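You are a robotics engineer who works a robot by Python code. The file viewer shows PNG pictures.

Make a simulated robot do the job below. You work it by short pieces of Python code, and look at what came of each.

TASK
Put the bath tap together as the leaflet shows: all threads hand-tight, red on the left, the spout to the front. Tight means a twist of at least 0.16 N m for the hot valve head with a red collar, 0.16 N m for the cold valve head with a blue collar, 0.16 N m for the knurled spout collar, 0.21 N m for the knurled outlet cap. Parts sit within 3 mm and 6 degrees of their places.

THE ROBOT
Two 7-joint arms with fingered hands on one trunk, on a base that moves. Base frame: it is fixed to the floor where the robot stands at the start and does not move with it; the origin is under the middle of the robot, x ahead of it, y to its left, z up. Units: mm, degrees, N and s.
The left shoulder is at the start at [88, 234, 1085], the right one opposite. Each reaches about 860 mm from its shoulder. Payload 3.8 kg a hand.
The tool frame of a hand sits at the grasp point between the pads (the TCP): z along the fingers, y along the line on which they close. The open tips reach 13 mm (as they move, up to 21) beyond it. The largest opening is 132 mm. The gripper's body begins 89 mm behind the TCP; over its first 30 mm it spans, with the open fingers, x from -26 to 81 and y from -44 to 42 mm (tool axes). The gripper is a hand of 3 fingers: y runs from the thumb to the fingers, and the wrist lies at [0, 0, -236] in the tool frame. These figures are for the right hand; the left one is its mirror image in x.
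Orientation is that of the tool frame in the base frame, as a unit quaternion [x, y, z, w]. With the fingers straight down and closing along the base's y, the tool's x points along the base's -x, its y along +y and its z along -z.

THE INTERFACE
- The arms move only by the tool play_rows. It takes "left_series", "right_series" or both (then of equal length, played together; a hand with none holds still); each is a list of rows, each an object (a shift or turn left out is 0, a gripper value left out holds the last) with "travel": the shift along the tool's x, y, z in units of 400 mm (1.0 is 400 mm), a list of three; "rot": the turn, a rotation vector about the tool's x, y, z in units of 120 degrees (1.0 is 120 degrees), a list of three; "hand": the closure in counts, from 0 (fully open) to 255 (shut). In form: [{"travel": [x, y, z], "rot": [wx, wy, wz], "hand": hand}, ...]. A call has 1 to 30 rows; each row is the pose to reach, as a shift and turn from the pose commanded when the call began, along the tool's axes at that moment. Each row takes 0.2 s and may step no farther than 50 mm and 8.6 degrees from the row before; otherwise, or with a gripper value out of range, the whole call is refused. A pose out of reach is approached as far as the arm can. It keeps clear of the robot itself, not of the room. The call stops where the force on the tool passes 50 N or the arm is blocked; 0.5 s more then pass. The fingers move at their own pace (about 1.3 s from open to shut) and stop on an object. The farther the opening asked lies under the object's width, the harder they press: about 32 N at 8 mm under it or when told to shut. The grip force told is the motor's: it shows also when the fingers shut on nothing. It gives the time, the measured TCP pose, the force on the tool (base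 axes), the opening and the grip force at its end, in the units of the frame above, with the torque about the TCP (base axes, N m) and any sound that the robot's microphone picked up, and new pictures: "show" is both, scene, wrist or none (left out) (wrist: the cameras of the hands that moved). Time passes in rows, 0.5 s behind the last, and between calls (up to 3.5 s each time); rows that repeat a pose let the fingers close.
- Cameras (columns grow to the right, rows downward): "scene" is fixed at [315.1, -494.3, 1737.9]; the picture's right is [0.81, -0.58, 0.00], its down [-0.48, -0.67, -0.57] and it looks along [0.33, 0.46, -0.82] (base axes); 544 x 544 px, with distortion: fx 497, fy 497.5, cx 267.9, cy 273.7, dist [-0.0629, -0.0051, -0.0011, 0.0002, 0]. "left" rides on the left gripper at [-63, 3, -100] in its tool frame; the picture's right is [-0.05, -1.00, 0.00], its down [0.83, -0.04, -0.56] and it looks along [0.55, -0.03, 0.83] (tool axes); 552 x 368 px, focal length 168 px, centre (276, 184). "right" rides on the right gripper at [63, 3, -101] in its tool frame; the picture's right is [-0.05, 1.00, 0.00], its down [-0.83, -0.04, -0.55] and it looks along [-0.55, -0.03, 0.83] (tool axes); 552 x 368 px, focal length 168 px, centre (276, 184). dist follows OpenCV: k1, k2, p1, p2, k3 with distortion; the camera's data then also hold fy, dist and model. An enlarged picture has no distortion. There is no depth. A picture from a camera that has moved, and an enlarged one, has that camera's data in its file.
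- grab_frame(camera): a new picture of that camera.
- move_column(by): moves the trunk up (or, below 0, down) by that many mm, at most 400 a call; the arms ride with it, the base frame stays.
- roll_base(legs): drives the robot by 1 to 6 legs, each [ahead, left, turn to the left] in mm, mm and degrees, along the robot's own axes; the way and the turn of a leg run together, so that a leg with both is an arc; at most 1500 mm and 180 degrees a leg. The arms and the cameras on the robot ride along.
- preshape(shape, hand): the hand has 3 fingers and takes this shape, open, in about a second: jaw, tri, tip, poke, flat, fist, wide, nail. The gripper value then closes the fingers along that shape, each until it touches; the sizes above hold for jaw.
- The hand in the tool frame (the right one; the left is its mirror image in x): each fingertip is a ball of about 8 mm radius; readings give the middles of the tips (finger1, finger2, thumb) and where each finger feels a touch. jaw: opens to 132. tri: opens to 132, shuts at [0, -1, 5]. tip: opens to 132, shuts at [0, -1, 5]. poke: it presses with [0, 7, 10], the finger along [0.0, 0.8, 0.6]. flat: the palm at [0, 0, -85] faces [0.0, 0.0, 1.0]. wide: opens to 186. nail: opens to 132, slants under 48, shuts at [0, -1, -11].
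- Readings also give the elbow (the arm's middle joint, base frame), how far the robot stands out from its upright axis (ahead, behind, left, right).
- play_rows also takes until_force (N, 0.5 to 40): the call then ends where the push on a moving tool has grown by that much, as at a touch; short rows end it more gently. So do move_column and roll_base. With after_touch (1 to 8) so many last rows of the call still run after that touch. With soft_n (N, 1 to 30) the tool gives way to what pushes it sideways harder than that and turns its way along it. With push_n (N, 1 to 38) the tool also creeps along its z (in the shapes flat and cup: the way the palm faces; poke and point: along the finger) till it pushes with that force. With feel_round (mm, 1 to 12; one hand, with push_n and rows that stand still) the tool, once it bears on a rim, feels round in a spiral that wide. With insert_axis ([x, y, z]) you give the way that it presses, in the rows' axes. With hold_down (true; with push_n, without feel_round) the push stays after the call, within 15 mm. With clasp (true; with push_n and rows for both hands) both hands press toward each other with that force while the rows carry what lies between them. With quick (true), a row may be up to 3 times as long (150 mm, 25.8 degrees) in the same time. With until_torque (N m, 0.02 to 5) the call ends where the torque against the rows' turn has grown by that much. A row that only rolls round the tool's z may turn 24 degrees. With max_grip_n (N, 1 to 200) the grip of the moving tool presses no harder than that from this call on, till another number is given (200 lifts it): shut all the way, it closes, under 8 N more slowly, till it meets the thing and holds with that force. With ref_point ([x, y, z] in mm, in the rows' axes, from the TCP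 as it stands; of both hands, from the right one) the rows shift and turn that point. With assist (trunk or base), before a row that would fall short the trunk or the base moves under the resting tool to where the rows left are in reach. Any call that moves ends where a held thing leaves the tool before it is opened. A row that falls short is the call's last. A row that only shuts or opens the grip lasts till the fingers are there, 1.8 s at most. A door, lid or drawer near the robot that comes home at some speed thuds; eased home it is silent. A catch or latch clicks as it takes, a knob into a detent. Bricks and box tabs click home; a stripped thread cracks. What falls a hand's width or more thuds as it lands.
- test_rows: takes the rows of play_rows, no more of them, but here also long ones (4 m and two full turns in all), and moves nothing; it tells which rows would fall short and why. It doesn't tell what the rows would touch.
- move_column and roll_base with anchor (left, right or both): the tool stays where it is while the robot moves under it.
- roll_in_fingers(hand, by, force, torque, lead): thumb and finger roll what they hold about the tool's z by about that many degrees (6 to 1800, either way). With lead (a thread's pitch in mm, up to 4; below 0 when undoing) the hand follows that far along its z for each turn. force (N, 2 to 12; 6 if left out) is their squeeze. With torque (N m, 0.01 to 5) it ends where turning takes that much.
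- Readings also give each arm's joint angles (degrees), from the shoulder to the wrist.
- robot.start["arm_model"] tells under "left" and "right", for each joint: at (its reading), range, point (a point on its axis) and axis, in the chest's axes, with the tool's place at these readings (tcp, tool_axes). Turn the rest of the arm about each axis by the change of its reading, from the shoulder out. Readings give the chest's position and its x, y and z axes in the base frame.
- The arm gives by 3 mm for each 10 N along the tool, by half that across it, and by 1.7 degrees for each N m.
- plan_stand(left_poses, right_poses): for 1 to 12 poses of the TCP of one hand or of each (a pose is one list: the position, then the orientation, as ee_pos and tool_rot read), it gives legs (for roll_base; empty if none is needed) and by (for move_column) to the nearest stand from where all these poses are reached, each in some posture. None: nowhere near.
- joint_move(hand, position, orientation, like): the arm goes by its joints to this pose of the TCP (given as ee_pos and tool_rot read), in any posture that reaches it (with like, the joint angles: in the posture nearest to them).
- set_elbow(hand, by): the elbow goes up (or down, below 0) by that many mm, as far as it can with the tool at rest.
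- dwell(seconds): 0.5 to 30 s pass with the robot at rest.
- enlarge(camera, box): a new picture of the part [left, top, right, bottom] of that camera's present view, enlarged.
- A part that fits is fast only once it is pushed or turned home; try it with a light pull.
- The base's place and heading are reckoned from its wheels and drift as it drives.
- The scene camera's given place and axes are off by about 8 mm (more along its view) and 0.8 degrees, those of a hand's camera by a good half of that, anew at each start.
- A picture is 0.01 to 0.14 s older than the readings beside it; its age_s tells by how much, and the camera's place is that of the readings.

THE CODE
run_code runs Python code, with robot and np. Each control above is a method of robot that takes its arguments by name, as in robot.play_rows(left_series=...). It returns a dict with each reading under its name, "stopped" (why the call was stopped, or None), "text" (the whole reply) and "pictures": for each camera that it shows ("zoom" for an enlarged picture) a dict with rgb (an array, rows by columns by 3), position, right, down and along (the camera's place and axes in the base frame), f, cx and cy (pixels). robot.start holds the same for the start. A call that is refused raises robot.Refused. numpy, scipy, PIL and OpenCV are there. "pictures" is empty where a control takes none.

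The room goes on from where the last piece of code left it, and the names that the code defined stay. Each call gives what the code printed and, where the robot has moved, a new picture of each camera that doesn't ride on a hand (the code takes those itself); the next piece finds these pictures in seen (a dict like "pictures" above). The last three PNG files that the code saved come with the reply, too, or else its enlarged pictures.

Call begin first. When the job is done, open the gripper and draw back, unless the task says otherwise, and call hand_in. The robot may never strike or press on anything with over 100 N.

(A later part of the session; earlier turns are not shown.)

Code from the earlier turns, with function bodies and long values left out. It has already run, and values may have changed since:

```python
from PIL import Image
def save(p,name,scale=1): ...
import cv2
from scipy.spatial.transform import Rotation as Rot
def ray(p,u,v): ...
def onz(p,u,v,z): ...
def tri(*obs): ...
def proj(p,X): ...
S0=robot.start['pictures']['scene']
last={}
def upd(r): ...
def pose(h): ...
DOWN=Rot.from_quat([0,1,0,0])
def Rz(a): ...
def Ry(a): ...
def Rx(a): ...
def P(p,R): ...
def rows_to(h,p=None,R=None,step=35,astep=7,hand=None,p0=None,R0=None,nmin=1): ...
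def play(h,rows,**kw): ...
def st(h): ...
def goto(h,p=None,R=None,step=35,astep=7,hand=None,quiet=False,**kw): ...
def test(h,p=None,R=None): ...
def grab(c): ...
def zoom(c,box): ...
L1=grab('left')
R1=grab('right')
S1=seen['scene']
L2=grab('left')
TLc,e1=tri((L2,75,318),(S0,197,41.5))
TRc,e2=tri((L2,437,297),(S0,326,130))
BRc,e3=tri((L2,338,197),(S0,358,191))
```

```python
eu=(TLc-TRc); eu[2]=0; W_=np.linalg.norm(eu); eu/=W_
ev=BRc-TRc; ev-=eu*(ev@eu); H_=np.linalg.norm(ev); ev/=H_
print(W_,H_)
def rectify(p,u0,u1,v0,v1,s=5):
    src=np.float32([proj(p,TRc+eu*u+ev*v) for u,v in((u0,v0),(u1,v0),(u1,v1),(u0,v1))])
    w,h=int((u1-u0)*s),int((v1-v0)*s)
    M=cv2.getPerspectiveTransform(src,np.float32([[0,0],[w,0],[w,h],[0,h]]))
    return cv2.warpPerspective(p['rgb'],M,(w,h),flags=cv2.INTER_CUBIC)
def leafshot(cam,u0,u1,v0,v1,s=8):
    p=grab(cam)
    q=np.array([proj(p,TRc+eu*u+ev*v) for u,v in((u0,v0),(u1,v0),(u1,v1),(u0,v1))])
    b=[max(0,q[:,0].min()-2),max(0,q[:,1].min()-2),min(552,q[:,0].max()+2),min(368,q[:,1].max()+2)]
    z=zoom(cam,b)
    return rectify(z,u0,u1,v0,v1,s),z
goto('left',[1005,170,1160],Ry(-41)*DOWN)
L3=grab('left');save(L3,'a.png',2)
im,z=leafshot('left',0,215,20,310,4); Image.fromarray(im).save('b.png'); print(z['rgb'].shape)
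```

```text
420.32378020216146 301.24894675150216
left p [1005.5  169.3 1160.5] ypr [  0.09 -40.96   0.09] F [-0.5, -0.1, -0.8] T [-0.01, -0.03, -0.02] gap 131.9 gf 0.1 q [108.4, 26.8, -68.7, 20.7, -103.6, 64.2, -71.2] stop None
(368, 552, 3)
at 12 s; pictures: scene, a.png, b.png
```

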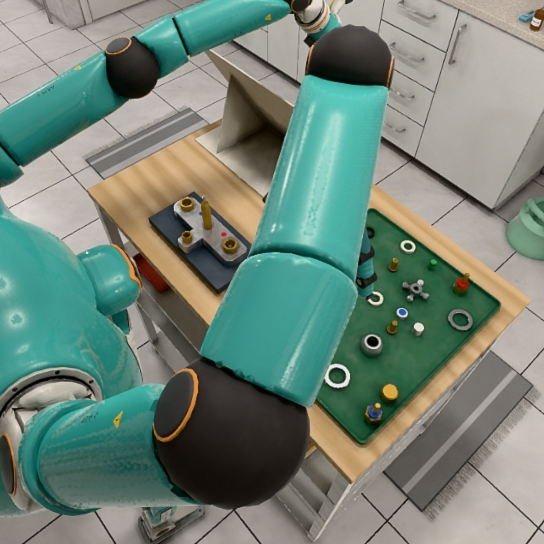

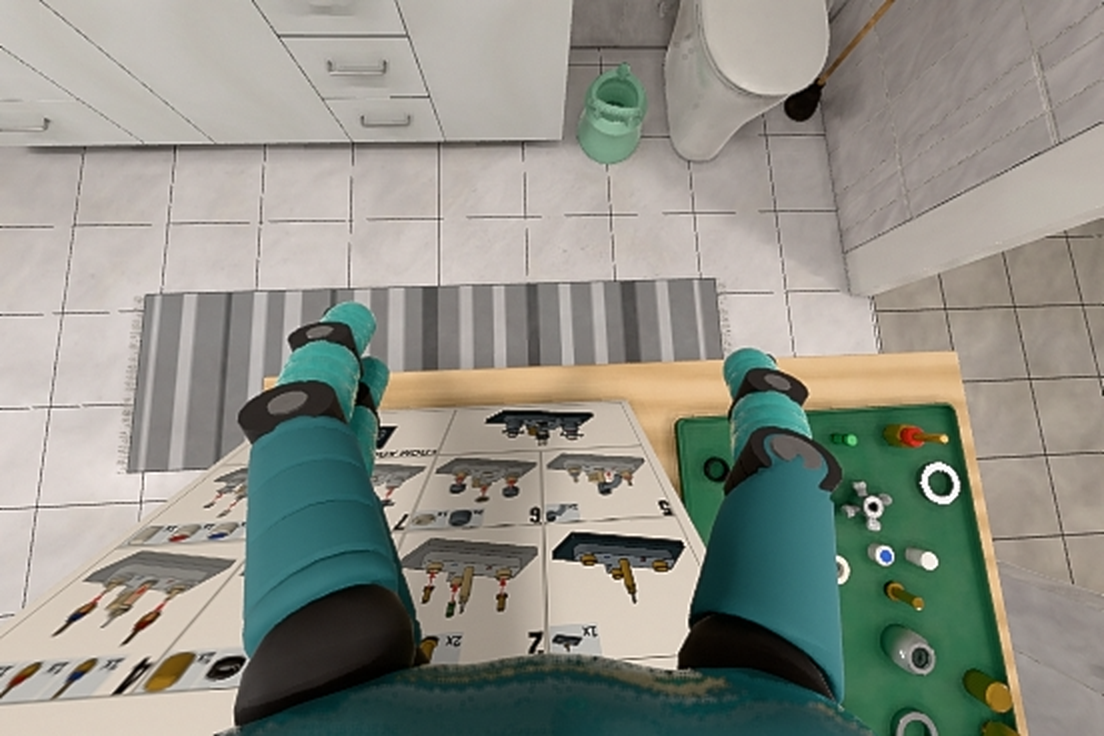

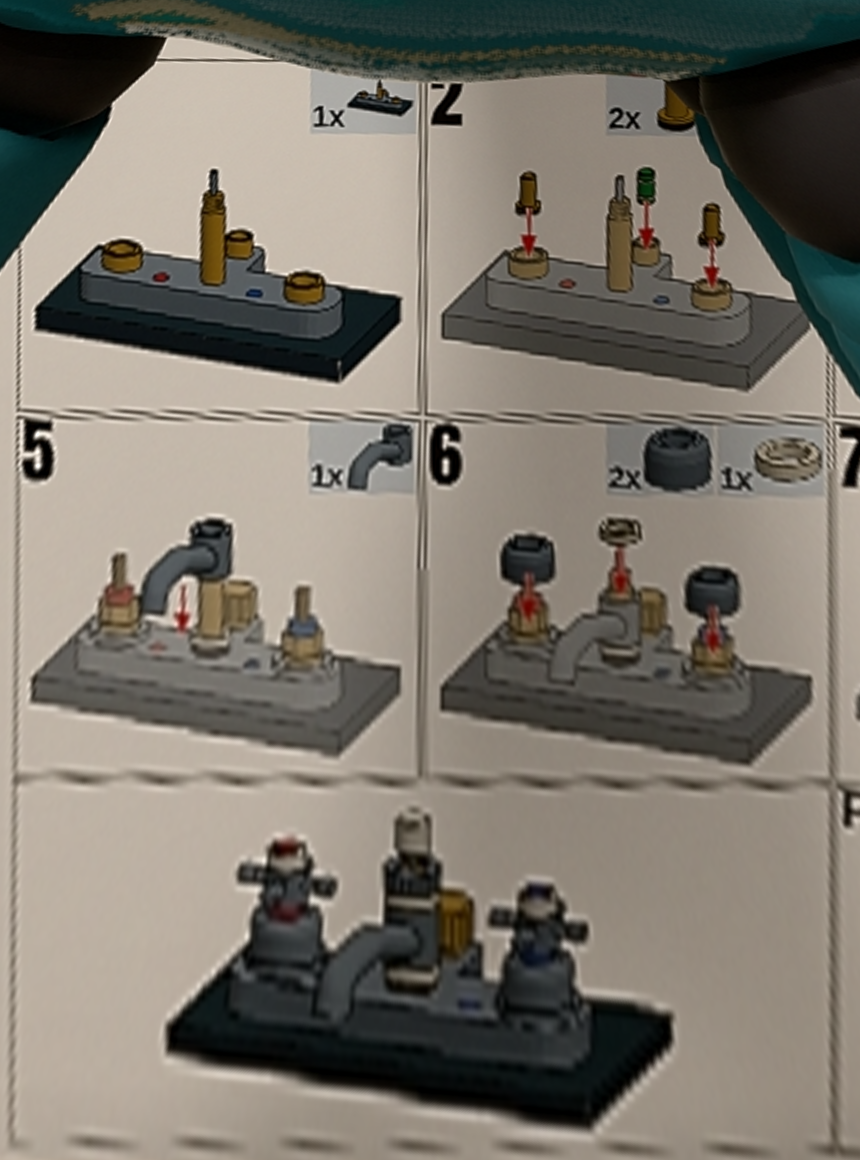

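```python
goto('left',[985,190,1180],Ry(-39)*DOWN)
a,_=leafshot('left',103,212,30,126,7); b,_=leafshot('left',0,108,120,218,7); c,_=leafshot('left',103,212,120,218,7)
Image.fromarray(a).save('a.png');Image.fromarray(b).save('b.png');Image.fromarray(c).save('c.png')
fin,_=leafshot('left',25,185,212,310,7)
```

```text
left p [ 985.   191.5 1178.1] ypr [ -0.05 -39.41   0.14] F [0.5, 0.1, 0.0] T [-0.02, 0.03, -0.01] gap 131.9 gf 0.1 q [107.9, 35.6, -68.9, 34.5, -103.5, 69.2, -66.3] stop None
at 13 s; pictures: scene, a.png, b.png, c.png
```

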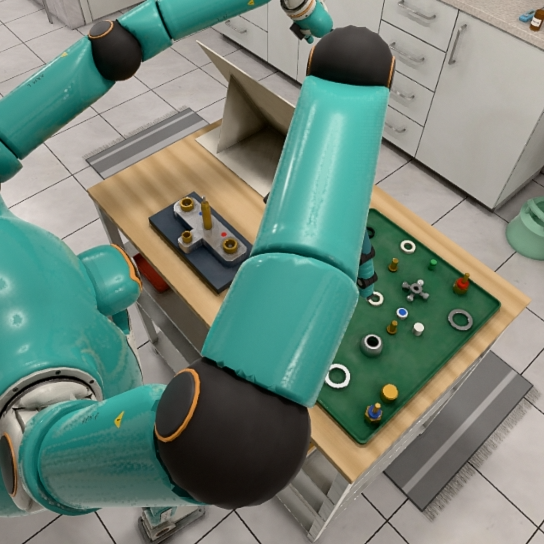

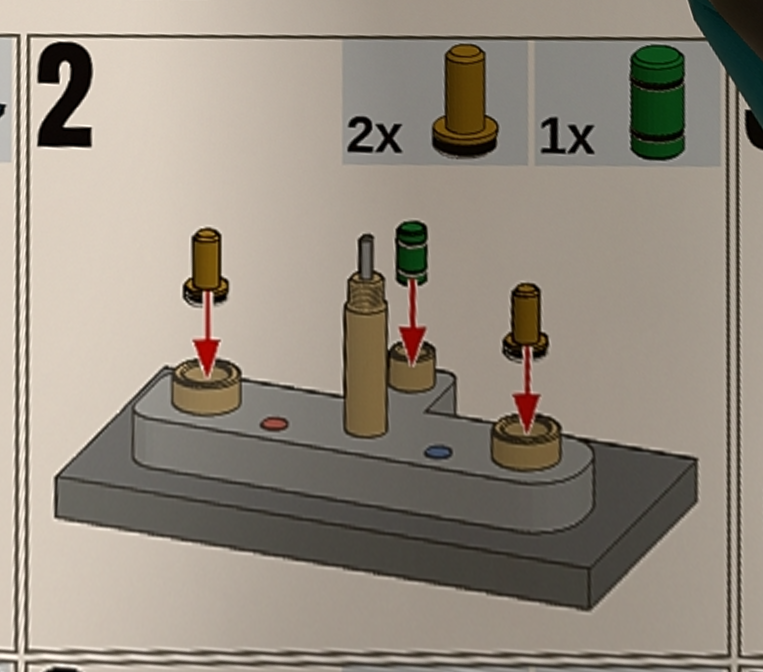

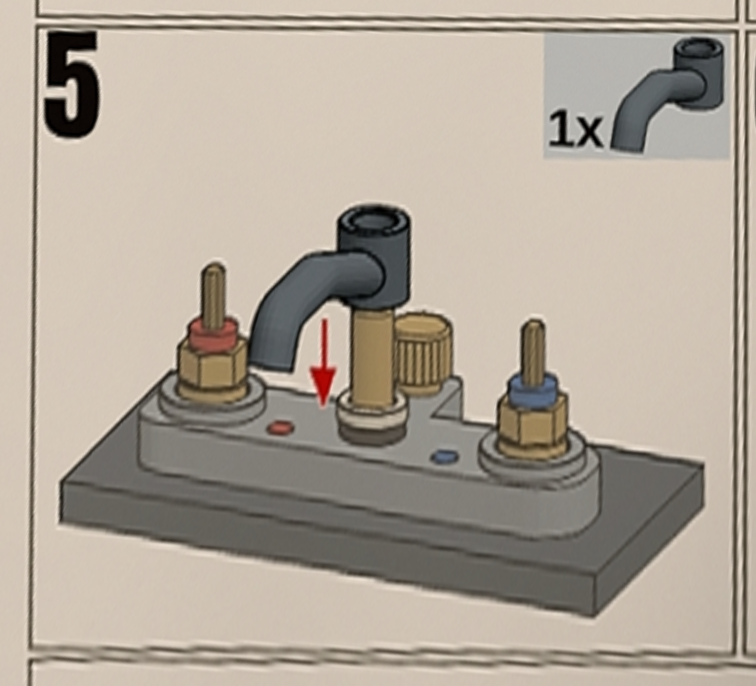

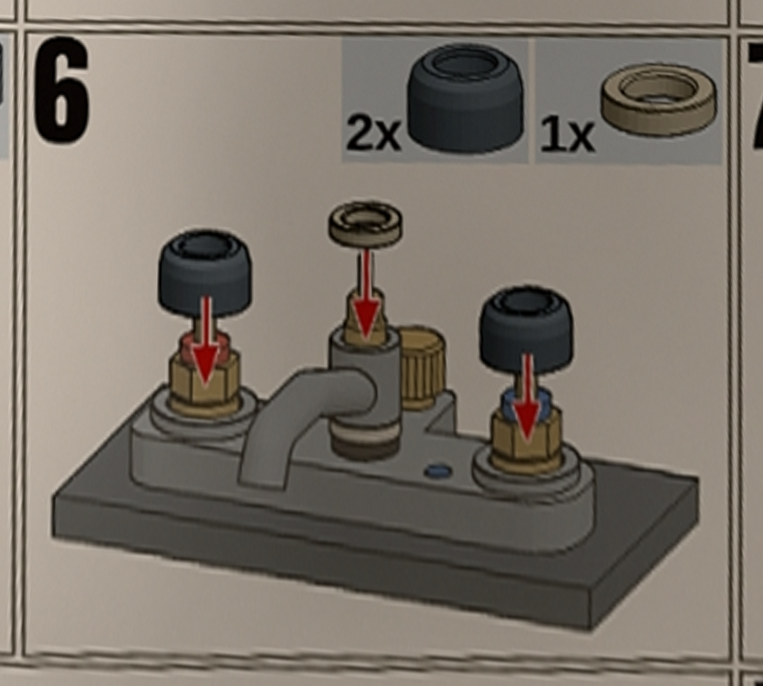

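```python
goto('left',[975,300,1180],Ry(-39)*DOWN)
a,_=leafshot('left',206,315,30,126,7); b,_=leafshot('left',206,315,120,218,7)
Image.fromarray(a).save('a.png');Image.fromarray(b).save('b.png');Image.fromarray(fin).save('c.png')
```

```text
left p [ 975.1  300.7 1182.3] ypr [ -0.05 -38.64   0.14] F [-0.8, 0.4, -1.1] T [0.02, -0.02, 0.03] gap 131.9 gf 0.1 q [104.4, 47.2, -66.7, 38.1, -99.8, 69.7, -75.5] stop None
at 14 s; pictures: scene, a.png, b.png, c.png
```

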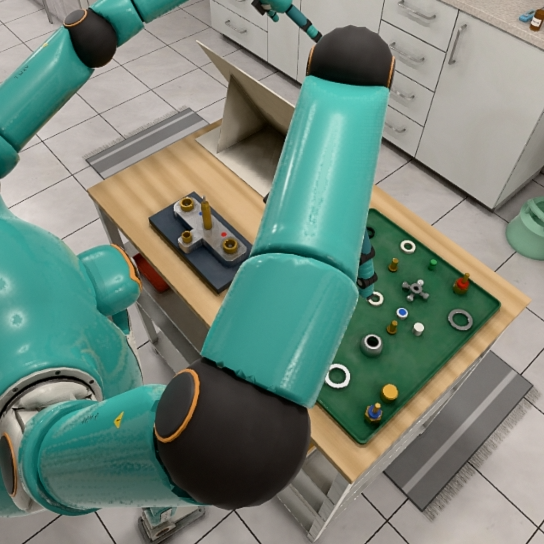

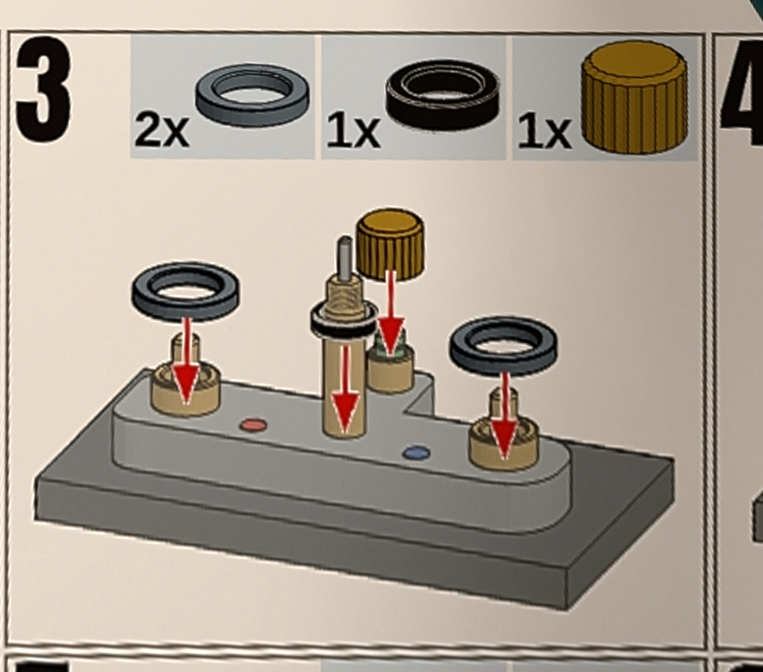

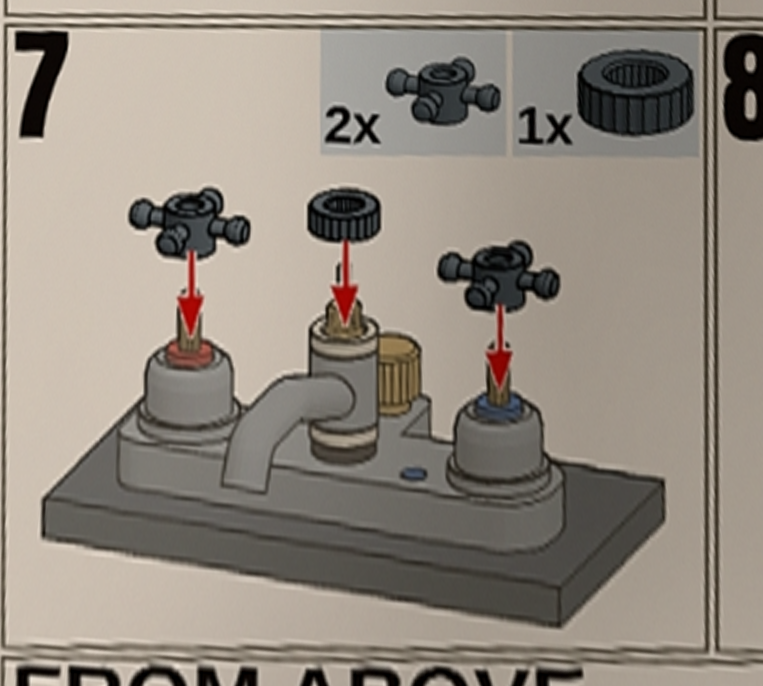

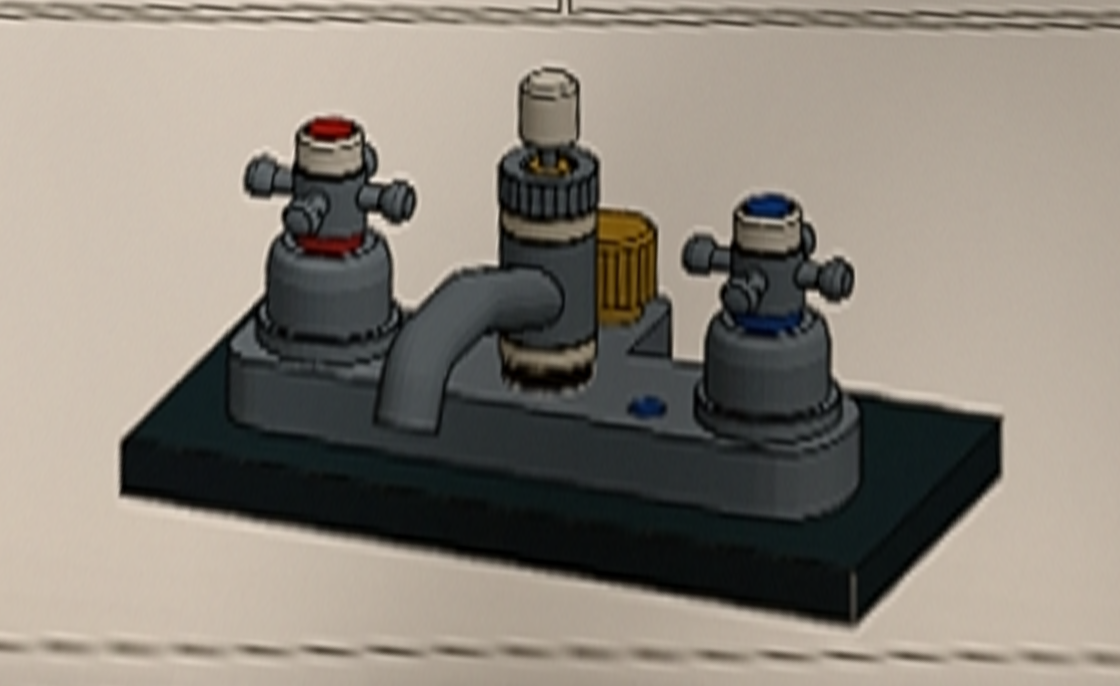

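```python
goto('left',[970,400,1180],Ry(-40)*DOWN)
a,_=leafshot('left',308,420,30,126,7); b,_=leafshot('left',308,420,120,218,7); c,_=leafshot('left',206,420,212,310,5)
Image.fromarray(a).save('a.png');Image.fromarray(b).save('b.png');Image.fromarray(c).save('c.png')
```

```text
left p [ 971.8  397.3 1178.5] ypr [  0.06 -39.99  -0.51] F [0.5, -0.3, 0.5] T [-0.02, -0.02, 0.02] gap 131.9 gf 0.1 q [102.0, 51.7, -63.7, 29.1, -95.6, 67.5, -90.4] stop None
at 15 s; pictures: scene, a.png, b.png, c.png
```

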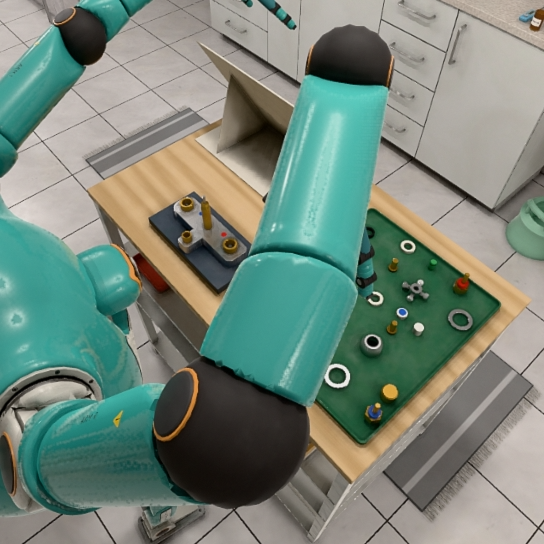

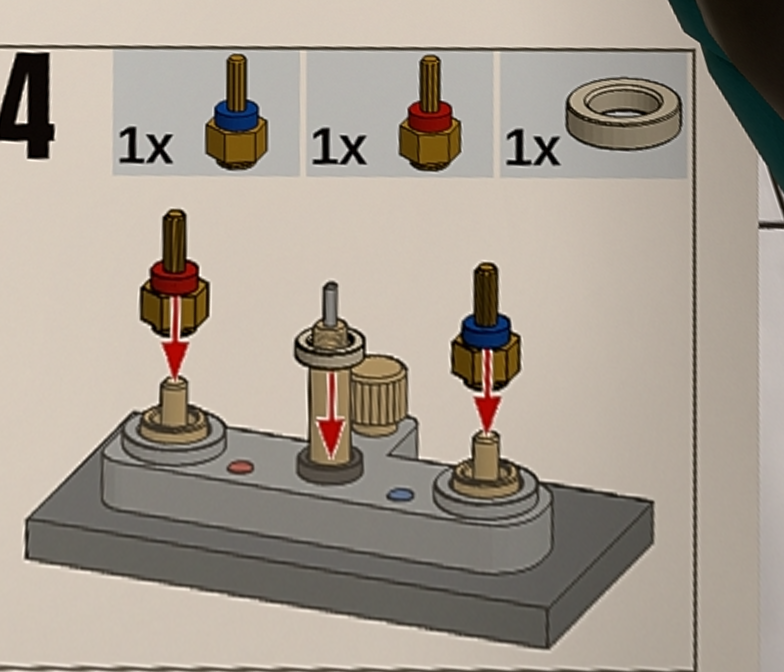

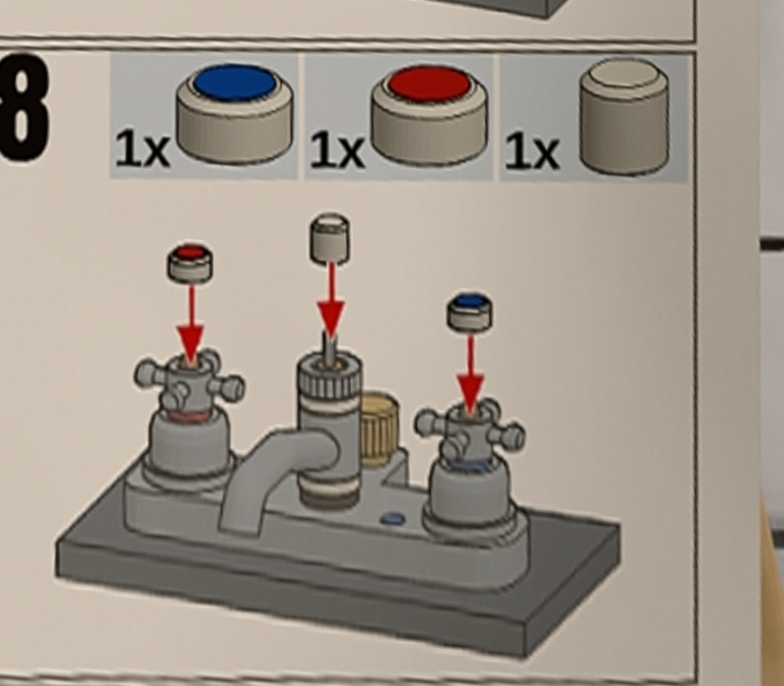

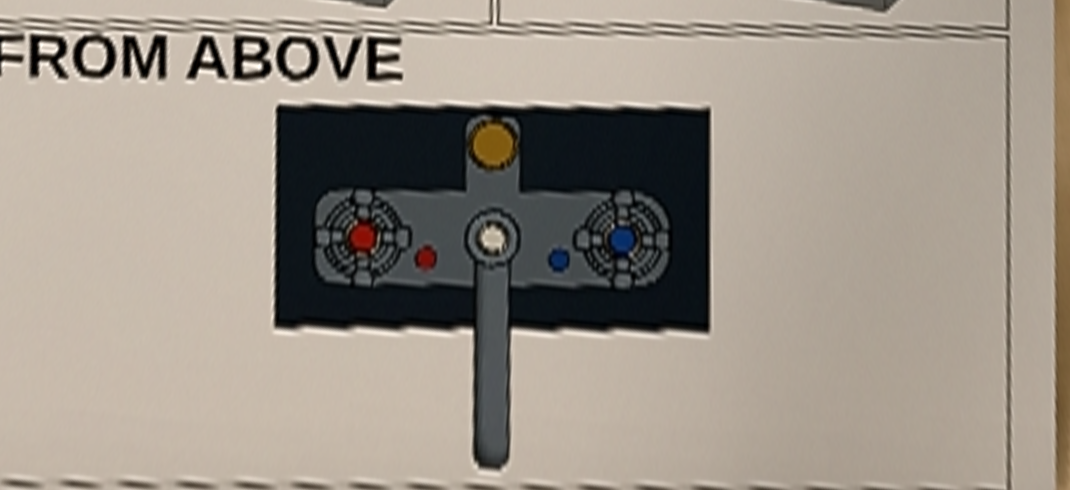

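```python
goto('left',[945,390,1215],Ry(-38)*DOWN)
a,_=leafshot('left',200,425,-5,60,5)
goto('left',[950,160,1215],Ry(-38)*DOWN)
b,_=leafshot('left',0,225,-5,60,5)
Image.fromarray(np.vstack([a,b])).save('a.png')
goto('left',[660,250,1230],Ry(-10)*DOWN)
```

```text
left p [ 944.6  390.5 1213.8] ypr [ -0.05 -38.17   0.14] F [0.1, -0.2, 0.6] T [-0.05, -0.02, -0.01] gap 131.9 gf 0.0 q [104.7, 56.4, -64.6, 38.2, -96.3, 73.7, -84.8] stop None
left p [ 950.3  160.5 1215.9] ypr [ -0.09 -38.07   0.28] F [-0.8, 0.6, 0.0] T [-0.03, 0.01, -0.03] gap 131.9 gf 0.1 q [111.4, 38.7, -69.4, 45.3, -103.4, 76.1, -58.3] stop None
left p [ 659.5  250.4 1230.7] ypr [ 0.14 -9.76 -0.24] F [1.2, 0.1, -0.1] T [0.03, 0.05, 0.0] gap 131.9 gf 0.0 q [114.3, 75.7, -67.0, 97.5, -69.9, 105.5, -38.3] stop None
at 20 s; pictures: scene, a.png
```

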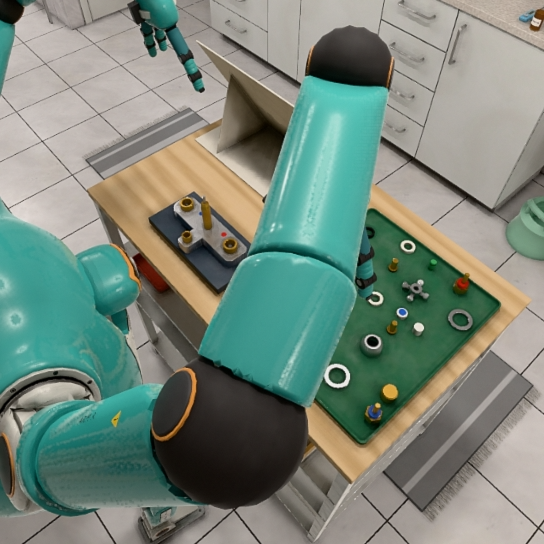

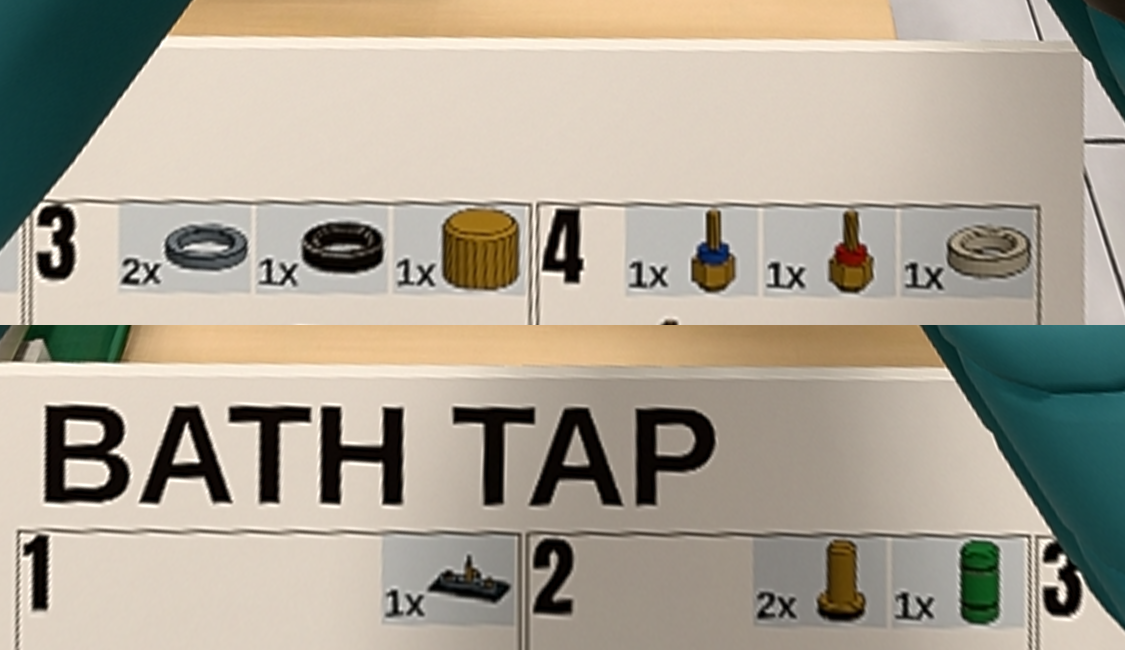

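```python
r=upd(robot.roll_base(legs=[[-6,0,0],[0,0,30]])); print(r['text'])
```

```text
clock: 22.5
left_ee_pos: [470.6, 436.6, 1231.1]
left_tool_rot: [-0.257, 0.963, 0.019, 0.084]
left_force: [1.7, 0.3, 0.3]
left_wrist_torque: [0.0, 0.05, -0.01]
left_finger_gap: 131.9
left_finger_force: 0.0
left_shape: jaw
left_fingertips: [[-12.6, 74.7, 5.5], [12.1, 74.1, 4.5], [-0.3, -74.4, 4.4]]
left_joint angles: [114.3, 75.4, -66.9, 97.2, -69.9, 105.7, -38.4]
left_elbow: [177.5, 505.0, 1340.4]
right_ee_pos: [653.1, -15.9, 1250.6]
right_tool_rot: [-0.257, 0.967, -0.001, 0.001]
right_force: [-0.3, -0.1, 0.0]
right_wrist_torque: [0.01, 0.01, -0.03]
right_finger_gap: 131.7
right_finger_force: 0.2
right_shape: jaw
right_fingertips: [[11.6, 73.8, 5.5], [-12.0, 73.5, 5.1], [0.0, -75.1, 3.0]]
right_joint angles: [-23.8, 147.0, 60.0, 88.5, -41.8, 98.1, 130.0]
right_elbow: [535.3, -281.3, 1421.9]
trunk travel left (down, up): [-478.0, 3.0]
robot x, y, heading: [213.8, 2.6, 29.8]
stands out: [504.0, 280.0, 523.0, 484.0]
chest position: [201.1, -6.0, 1181.6]
chest axes: [[0.8591, 0.4927, -0.1384], [-0.4974, 0.8675, 0.0002], [0.1202, 0.0687, 0.9904]]
stops so far: 1
at 22 s; pictures: scene
```

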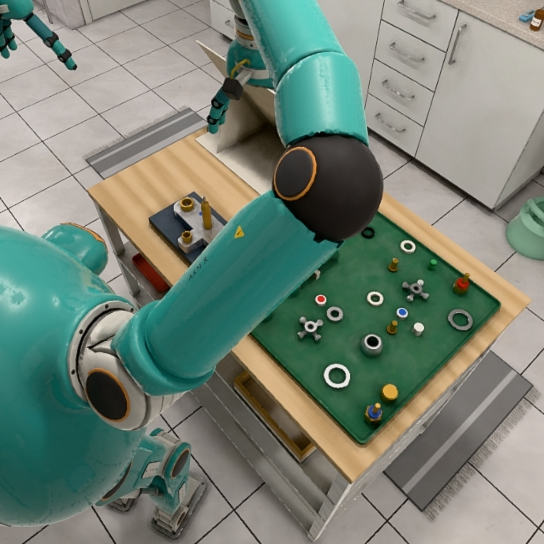

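```python
r=upd(robot.move_column(by=-100)); st('left');st('right'); print(last['chest position'],last['chest axes'],last['right_elbow'])
from scipy.optimize import least_squares
AM=robot.start['arm_model']
def fk_chest(h,q):
    m=AM[h]; T=np.eye(4); pts=[]
    for i in range(7):
        a=np.array(m['axis'][i]);a/=np.linalg.norm(a);p=np.array(m['point'][i])
        pts.append(T[:3,:3]@p+T[:3,3])
        R=Rot.from_rotvec(a*np.radians(q[i]-m['at'][i])).as_matrix()
        M=np.eye(4);M[:3,:3]=R;M[:3,3]=p-R@p;T=T@M
    return T[:3,:3]@np.array(m['tcp'])+T[:3,3],T[:3,:3]@np.array(m['tool_axes']).T,np.array(pts)
def fk(h,q):
    C=np.array(last['chest axes']).T;c=np.array(last['chest position'])
    p,R,pts=fk_chest(h,q); return C@p+c,Rot.from_matrix(C@R),pts@C.T+c
for h in('left','right'):
    p,R,pts=fk(h,last[h+'_joint angles']);print(p,(R*pose(h)[1].inv()).as_rotvec(degrees=True));print(pts)
def ik(h,p,R,q0,w=0.02):
    lo,hi=np.array(AM[h]['range']).T
    def f(q):
        a,b,_=fk(h,q); return np.r_[a-p,3*(b*R.inv()).as_rotvec(degrees=True),w*(q-q0)]
    s=least_squares(f,np.clip(q0,lo+1,hi-1),bounds=(lo,hi)); return s.x,np.linalg.norm(s.fun[:6])
```

```text
left p [ 470.2  436.7 1132.8] ypr [ 30.05 -10.02  -0.31] F [-0.6, 0.0, -0.2] T [0.03, 0.0, -0.01] gap 131.9 gf 0.1 q [125.1, 81.7, -50.2, 107.1, -67.7, 115.4, -28.0] stop None
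right p [ 653.6  -15.  1152.1] ypr [29.8   0.08  0.14] F [0.2, -0.1, -0.9] T [-0.01, 0.0, 0.0] gap 131.7 gf 0.0 q [20.9, 146.5, 34.3, 99.7, -32.4, 95.3, 129.7] stop None
[249.4, 20.6, 1078.5] [[0.7774, 0.4462, -0.4433], [-0.4978, 0.8673, -0.0001], [0.3845, 0.2207, 0.8964]] [534.7, -287.0, 1339.1]
[ 470.84  435.87 1132.74] [-0.04  0.05 -0.09]
[[ 178.38  180.35 1069.62]
 [ 173.57  246.16 1089.75]
 [ 180.72  338.29 1118.3 ]
 [ 219.68  545.96 1202.99]
 [ 294.4   521.44 1264.26]
 [ 434.82  416.65 1365.5 ]
 [ 443.22  421.17 1311.32]]
[ 653.97  -14.96 1152.47] [-0.01 -0.05  0.05]
[[ 351.52 -121.3  1069.65]
 [ 391.77 -177.31 1067.56]
 [ 431.55 -217.39 1146.14]
 [ 536.71 -285.12 1336.28]
 [ 583.96 -204.06 1369.95]
 [ 654.4   -15.28 1388.78]
 [ 654.34  -15.21 1333.86]]
at 24 s; pictures: scene
```

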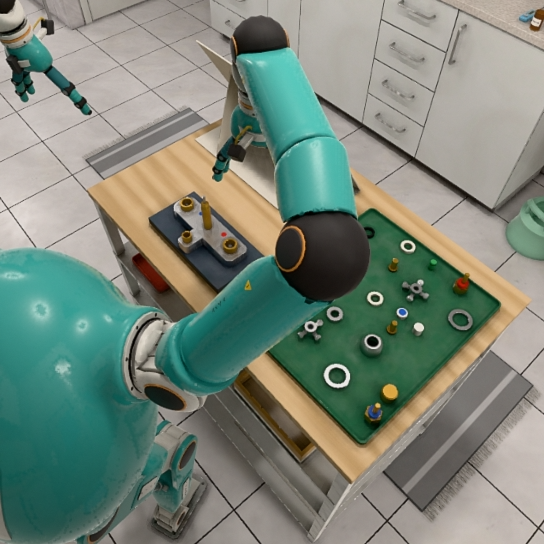

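```python
q0=np.array(last['right_joint angles'])
for nm,p in dict(red=[975,-280,865],blue=[610,-380,865],black=[915,-45,860],shroud=[590,-85,870],hot=[631,72,930],cold=[617,231,930],coldhi=[617,231,1050],post=[624,151,1050]).items():
    for yaw in (0,45,90,180):
        q,e=ik('right',np.array(p),Rz(yaw)*DOWN,np.r_[q0[:6],0 if yaw>60 else 100]); print(nm,yaw,q.round(),round(e,1),fk('right',q)[2][3].round())
```

```text
red 0 [-54. 142.  27.  36. -25.  74.  89.] 0.1 [ 681. -261. 1155.]
red 45 [-55. 141.  31.  36. -28.  75.  45.] 0.1 [ 681. -265. 1153.]
red 90 [-54. 142.  26.  36. -24.  74.  -2.] 0.1 [ 682. -260. 1155.]
red 180 [-56. 140.  34.  36. -31.  75. -89.] 0.1 [ 680. -267. 1152.]
blue 0 [ 76. 147. -90. 127. -67.  61. 111.] 36.5 [ 433. -427. 1262.]
blue 45 [ 76. 147. -90. 127. -67.  61.  66.] 36.5 [ 433. -427. 1262.]
blue 90 [ 76. 147. -90. 127. -67.  61.  21.] 36.5 [ 433. -427. 1262.]
blue 180 [ 76. 147. -90. 127. -67.  61. -69.] 36.6 [ 433. -427. 1262.]
black 0 [-51. 147.  58.  64. -56.  72. 132.] 0.1 [ 684. -218. 1175.]
black 45 [-51. 147.  58.  64. -56.  72.  87.] 0.1 [ 684. -218. 1175.]
black 90 [-51. 147.  58.  64. -56.  72.  42.] 0.1 [ 684. -218. 1175.]
black 180 [-51. 147.  58.  64. -56.  72. -48.] 0.1 [ 684. -218. 1175.]
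shroud 0 [ 13. 146.   7. 144. -57.  44. 172.] 14.5 [ 569. -282. 1317.]
shroud 45 [-59. 117.  88. 144. -80.  77. 145.] 6.3 [ 624. -371. 1173.]
shroud 90 [-59. 117.  88. 144. -80.  77. 100.] 6.3 [ 624. -371. 1173.]
shroud 180 [-59. 117.  88. 144. -80.  77.  10.] 6.3 [ 624. -371. 1173.]
hot 0 [-16. 147.  50. 118. -49.  61. 172.] 24.8 [ 626. -228. 1280.]
hot 45 [-30. 147.  69. 118. -62.  72. 144.] 0.1 [ 652. -215. 1247.]
hot 90 [-30. 147.  69. 118. -62.  72.  99.] 0.1 [ 652. -215. 1247.]
hot 180 [-30. 147.  70. 118. -63.  72.   9.] 0.1 [ 652. -215. 1247.]
cold 0 [-44. 147.  80. 109. -59.  54. 172.] 100.0 [ 673. -212. 1207.]
cold 45 [-50. 147.  90. 116. -75.  58. 149.] 90.6 [ 679. -212. 1191.]
cold 90 [-50. 147.  90. 116. -75.  58. 104.] 90.7 [ 679. -212. 1191.]
cold 180 [-50. 147.  90. 116. -75.  58.  14.] 90.7 [ 679. -212. 1192.]
coldhi 0 [-28. 147.  79. 104. -49.  64. 172.] 95.7 [ 645. -216. 1258.]
coldhi 45 [-34. 147.  90. 108. -60.  68. 145.] 88.3 [ 655. -213. 1243.]
coldhi 90 [-34. 147.  90. 108. -60.  68. 100.] 88.3 [ 655. -213. 1243.]
coldhi 180 [-34. 147.  90. 108. -60.  68.  10.] 88.4 [ 655. -213. 1243.]
post 0 [-19. 147.  71. 104. -45.  75. 172.] 51.9 [ 629. -222. 1278.]
post 45 [-32. 147.  90. 106. -57.  82. 144.] 40.5 [ 651. -214. 1249.]
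post 90 [-32. 147.  90. 106. -57.  82.  99.] 40.5 [ 651. -214. 1249.]
post 180 [-32. 147.  90. 107. -57.  82.   9.] 40.5 [ 651. -214. 1249.]
at 24 s; pictures: none, as the robot has not moved
```

```python
T=dict(red=[975,-280,865],blue=[610,-380,865],black=[915,-45,860],shroud=[590,-85,870],hot=[631,72,930],cold=[617,231,930],coldhi=[617,231,1050],post=[624,151,1050])
for nm,p in T.items():
    for q0_ in ([110,55,50,90,66,90,0],[110,55,-50,90,-66,90,0]):
        q,e=ik('right',np.array(p),Rz(120)*DOWN,np.array(q0_,float)); print(nm,q.round(),round(e,1),fk('right',q)[2][3].round())
print()
for nm,p in T.items():
    q,e=ik('left',np.array(p),Rz(0)*DOWN,np.array(last['left_joint angles'])); print('L',nm,q.round(),round(e,1),fk('left',q)[2][3].round())
for yaw in (90,180):
  print(robot.plan_stand(right_poses=[P(p,Rz(yaw)*DOWN) for p in T.values()])['text'])
  for nm,p in T.items(): print(nm,robot.plan_stand(right_poses=[P(p,Rz(yaw)*DOWN)])['text'].replace('\n',' '))
```

```text
red [105.  40.  94.  53. 103.  99. -69.] 0.0 [ 727. -117. 1062.]
red [ 88.  89. -65.  53. -81.  88. -14.] 0.0 [ 681. -332. 1108.]
blue [ 118.   41.  104.  133.   85.   85. -148.] 0.0 [ 723. -104. 1126.]
blue [ 76. 147. -90. 127. -67.  61.  -9.] 36.5 [ 433. -427. 1262.]
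black [107.   5.  82.  77. 108. 107. -55.] 0.0 [ 643.   52. 1020.]
black [ 96.  77. -65.  77. -87.  90.  23.] 0.0 [ 713. -265. 1095.]
shroud [167.  -9. 147. 144.  72.  58. -78.] 25.3 [ 457.  110. 1271.]
shroud [ 50.  72.  -5. 144. -80. 115.  76.] 22.1 [ 659. -343.  980.]
hot [170. -23. 145. 121.  70.  81. -50.] 24.8 [ 391.  135. 1234.]
hot [110.  69. -63. 126. -77.  95.  84.] 0.0 [ 723. -211. 1133.]
cold [163. -23. 147.  84.  69.  92. -17.] 46.4 [ 412.  145. 1211.]
cold [119.  42. -70.  98. -81.  95.  84.] 0.0 [ 708.  -52. 1134.]
coldhi [170. -23. 138.  77.  66. 105. -12.] 28.9 [ 391.  134. 1237.]
coldhi [133.  43. -69.  89. -69. 103.  79.] 0.0 [ 686.  -50. 1211.]
post [170. -23. 131.  94.  64. 106. -31.] 36.5 [ 391.  132. 1241.]
post [130.  56. -66. 105. -66. 103.  82.] 0.0 [ 705. -126. 1209.]

L red [130. -23. -90.  24. -79.  35. -43.] 222.0 [ 467.  110. 1080.]
L blue [156. -23. -90.  56. -56.  43. -15.] 119.7 [ 432.   67. 1176.]
L black [129. -20. -85.  11. -79.  60. -62.] 105.0 [ 475.  128. 1081.]
L shroud [127.  -6. -73.  74. -87.  90. -13.] 0.0 [ 493.  198. 1106.]
L hot [124.  17. -69.  86. -84.  96. -24.] 0.0 [ 484.  330. 1130.]
L cold [116.  40. -66.  98. -84.  99. -36.] 0.0 [ 422.  452. 1118.]
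L coldhi [128.  40. -60.  89. -75. 109. -38.] 0.0 [ 421.  432. 1184.]
L post [132.  30. -62.  84. -74. 107. -32.] 0.0 [ 451.  377. 1193.]
legs: [[-75.0, -75.0, 0.0], [0.0, 0.0, 30.0]]
by: 100.0
red legs: [[-150.0, -300.0, 0.0], [0.0, 0.0, 30.0]] by: 0.0
blue legs: [] by: 0.0
black legs: [[0.0, 75.0, 0.0], [0.0, 0.0, 30.0]] by: 0.0
shroud legs: [] by: -100.0
hot legs: [] by: 0.0
cold legs: [] by: 0.0
coldhi legs: [[0.0, 75.0, 0.0]] by: 0.0
post legs: [] by: 0.0
legs: [[-75.0, -75.0, 0.0], [0.0, 0.0, 30.0]]
by: 100.0
red legs: [[-150.0, -300.0, 0.0], [0.0, 0.0, 30.0]] by: 0.0
blue legs: [] by: 0.0
black legs: [[0.0, 75.0, 0.0], [0.0, 0.0, 30.0]] by: 0.0
shroud legs: [] by: -100.0
hot legs: [] by: 0.0
cold legs: [] by: 0.0
coldhi legs: [[0.0, 75.0, 0.0]] by: 0.0
post legs: [] by: 0.0
at 24 s; pictures: scene
```

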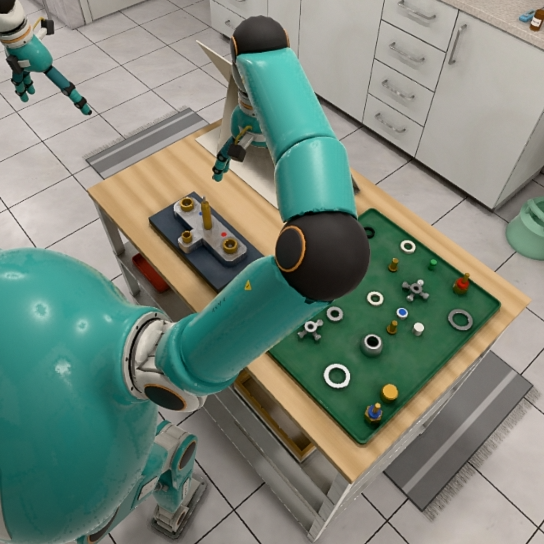

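```python
pix=dict(black=(368,232,8),wringA=(407,246,8),jumpA=(394,262,20),green=(433,263,20),redhead=(462,284,25),handleB=(415,290,15),ringB=(460,320,8),wringB=(375,298,8),bluecap=(402,312,12),jumpB=(393,325,20),knob=(419,327,20),
 shroudB=(372,342,30),outcap=(390,391,25),bluehead=(374,412,25),ringA=(337,376,8),handleA=(311,327,15),collar=(335,313,12),redcap=(321,299,12),shroudA=(262,307,30),spout=(293,279,60))
off=np.array([6,4,0])
rough={k:onz(S0,u,v,853+h) for k,(u,v,h) in pix.items()}
for k,v in rough.items(): print(k,v)
def setchest(x,y,hd,zc):
    ox=np.interp(zc,[1075,1179],[42,-10]);pit=np.interp(zc,[1075,1179],[26.8,8.5])
    return (np.array([x,y,zc])+Rz(hd).apply([ox,0,0])),(Rz(hd)*Ry(pit)).as_matrix()
def ikc(h,c,C,p,R,q0,mar=4):
    lo,hi=np.array(AM[h]['range']).T; lo=lo+mar;hi=hi-mar; lo[3]=28
    lo[6]=-400;hi[6]=400
    def f(q):
        a,b,pts=fk_chest(h,q); el=(C@pts[3]+c)[2]
        return np.r_[C@a+c-p,200*((C@b)[:,2]-[0,0,-1]),0.01*(q-q0),0.2*max(0,1030-el)]
    s=least_squares(f,np.clip(q0,lo+1,hi-1),bounds=(lo,hi),max_nfev=40); return s.x,np.linalg.norm(s.fun[:6])
TT={k:np.r_[rough[k][:2],860] for k in('redhead','green','ringB','bluehead','shroudA','ringA','handleA','wringA')}
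TT.update(cold=np.array([617,231,910]),coldhi=np.array([617,231,1050]),outlet=np.array([570,148,930]),hot=np.array([631,72,910]))
for x,y,hd,zc in [(214,3,30,1078),(214,3,30,1130),(210,60,20,1078),(205,100,10,1078),(210,60,30,1078),(205,100,20,1078),(210,60,10,1078),(214,0,10,1078)]:
    c,C=setchest(x,y,hd,zc); bad={}
    for k,p in TT.items():
        q,e=ikc('right',c,C,p,DOWN,np.array([105,70,-65,90,-80,92,0.]))
        if e>1: bad[k]=int(e)
    print((x,y,hd,zc),bad)
```

```text
black [923.6  -39.93 861.  ]
wringA [ 967.76 -121.38  861.  ]
jumpA [ 904.51 -141.38  873.  ]
green [ 971.86 -193.06  873.  ]
redhead [ 978.12 -268.91  878.  ]
handleB [ 893.14 -217.95  868.  ]
ringB [ 920.76 -322.01  861.  ]
wringB [ 815.34 -180.65  861.  ]
bluecap [ 835.05 -239.42  865.  ]
jumpB [ 794.62 -252.76  873.  ]
knob [ 833.56 -286.61  873.  ]
shroudB [ 730.38 -258.81  883.  ]
outcap [ 692.14 -350.91  878.  ]
bluehead [ 641.85 -362.9   878.  ]
ringA [ 639.   -267.04  861.  ]
handleA [ 661.69 -158.78  868.  ]
collar [ 722.49 -160.92  865.  ]
redcap [ 720.52 -118.34  865.  ]
shroudA [604.36 -71.7  883.  ]
spout [682.42 -69.57 913.  ]
(214, 3, 30, 1078) {'bluehead': 32, 'shroudA': 27, 'ringA': 7}
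(214, 3, 30, 1130) {'shroudA': 8}
(210, 60, 20, 1078) {'redhead': 3, 'shroudA': 12}
(205, 100, 10, 1078) {'redhead': 31, 'green': 18, 'ringB': 5, 'wringA': 13}
(210, 60, 30, 1078) {'bluehead': 36, 'shroudA': 18, 'ringA': 22}
(205, 100, 20, 1078) {'redhead': 13, 'shroudA': 10}
(210, 60, 10, 1078) {'redhead': 22, 'green': 13, 'wringA': 10}
(214, 0, 10, 1078) {'redhead': 15, 'green': 10, 'wringA': 11}
at 24 s; pictures: none, as the robot has not moved
```

```python
r=upd(robot.move_column(by=55))
goto('right',[690,-180,1150],Rz(60)*DOWN)
q,e=ik('right',np.array([720,-180,1100]),Rz(90)*DOWN,np.array([110,75,-65,100,-75,100,50.]));print(q,e,fk('right',q)[2][3])
r=upd(robot.joint_move(hand='right',position=[720,-180,1100],orientation=(Rz(90)*DOWN).as_quat().tolist(),like=q.tolist())); st('right'); print(last['right_elbow'],last['chest position'])
```

```text
right p [ 687.9 -178.5 1149.6] ypr [59.84 -0.31  0.08] F [0.1, 0.0, -0.9] T [0.03, 0.0, 0.01] gap 131.7 gf 0.1 q [14.6, 109.8, 40.0, 109.4, -57.8, 113.7, 98.2] stop None
[109.08 111.77 -66.27 115.12 -64.05 104.21  62.7 ] 0.005923980248015883 [ 565.57 -421.28 1250.73]
right p [ 719.9 -179.8 1099.7] ypr [90.    0.16  0.16] F [-0.3, 0.3, -0.3] T [0.04, 0.0, 0.0] gap 131.7 gf 0.0 q [13.9, 109.3, 28.5, 109.9, -63.7, 104.8, 62.7] stop None
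[565.2, -419.9, 1248.3] [228.0, 8.8, 1142.5]
at 31 s; pictures: scene
```

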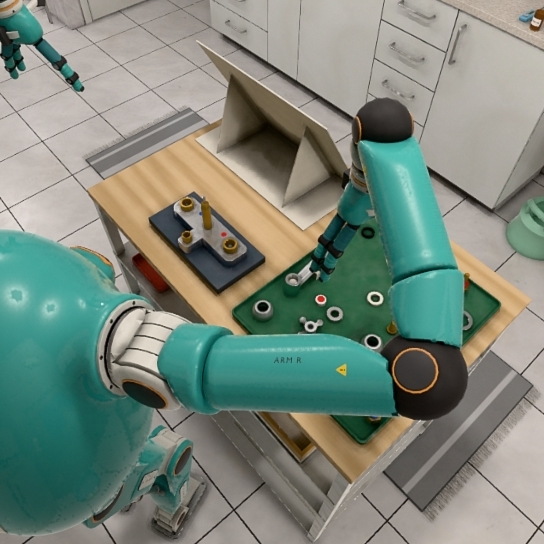

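```python
q,e=ik('right',np.array([760,-120,1060]),Rz(90)*DOWN,np.array([100,70,-60,100,-75,105,50.]),w=0.1);print(q,e,fk('right',q)[2][3])
r=upd(robot.joint_move(hand='right',position=[760,-120,1060],orientation=(Rz(90)*DOWN).as_quat().tolist(),like=q.tolist())); st('right'); print(last['right_elbow'],last['chest position'])
p=grab('right'); save(p,'a.png',2)
```

```text
[ 96.14  98.59 -59.7  109.53 -71.02  99.42  66.97] 0.15772192276709002 [ 620.32 -377.64 1238.33]
right p [ 759.3 -119.7 1059.4] ypr [90.   -0.16  0.16] F [0.2, 0.0, 0.3] T [0.01, 0.02, 0.01] gap 131.7 gf 0.0 q [86.7, 96.5, -51.1, 108.8, -72.6, 100.4, 67.3] stop None
[622.1, -376.8, 1234.4] [224.2, 6.5, 1148.6]
at 35 s; pictures: scene, a.png
```

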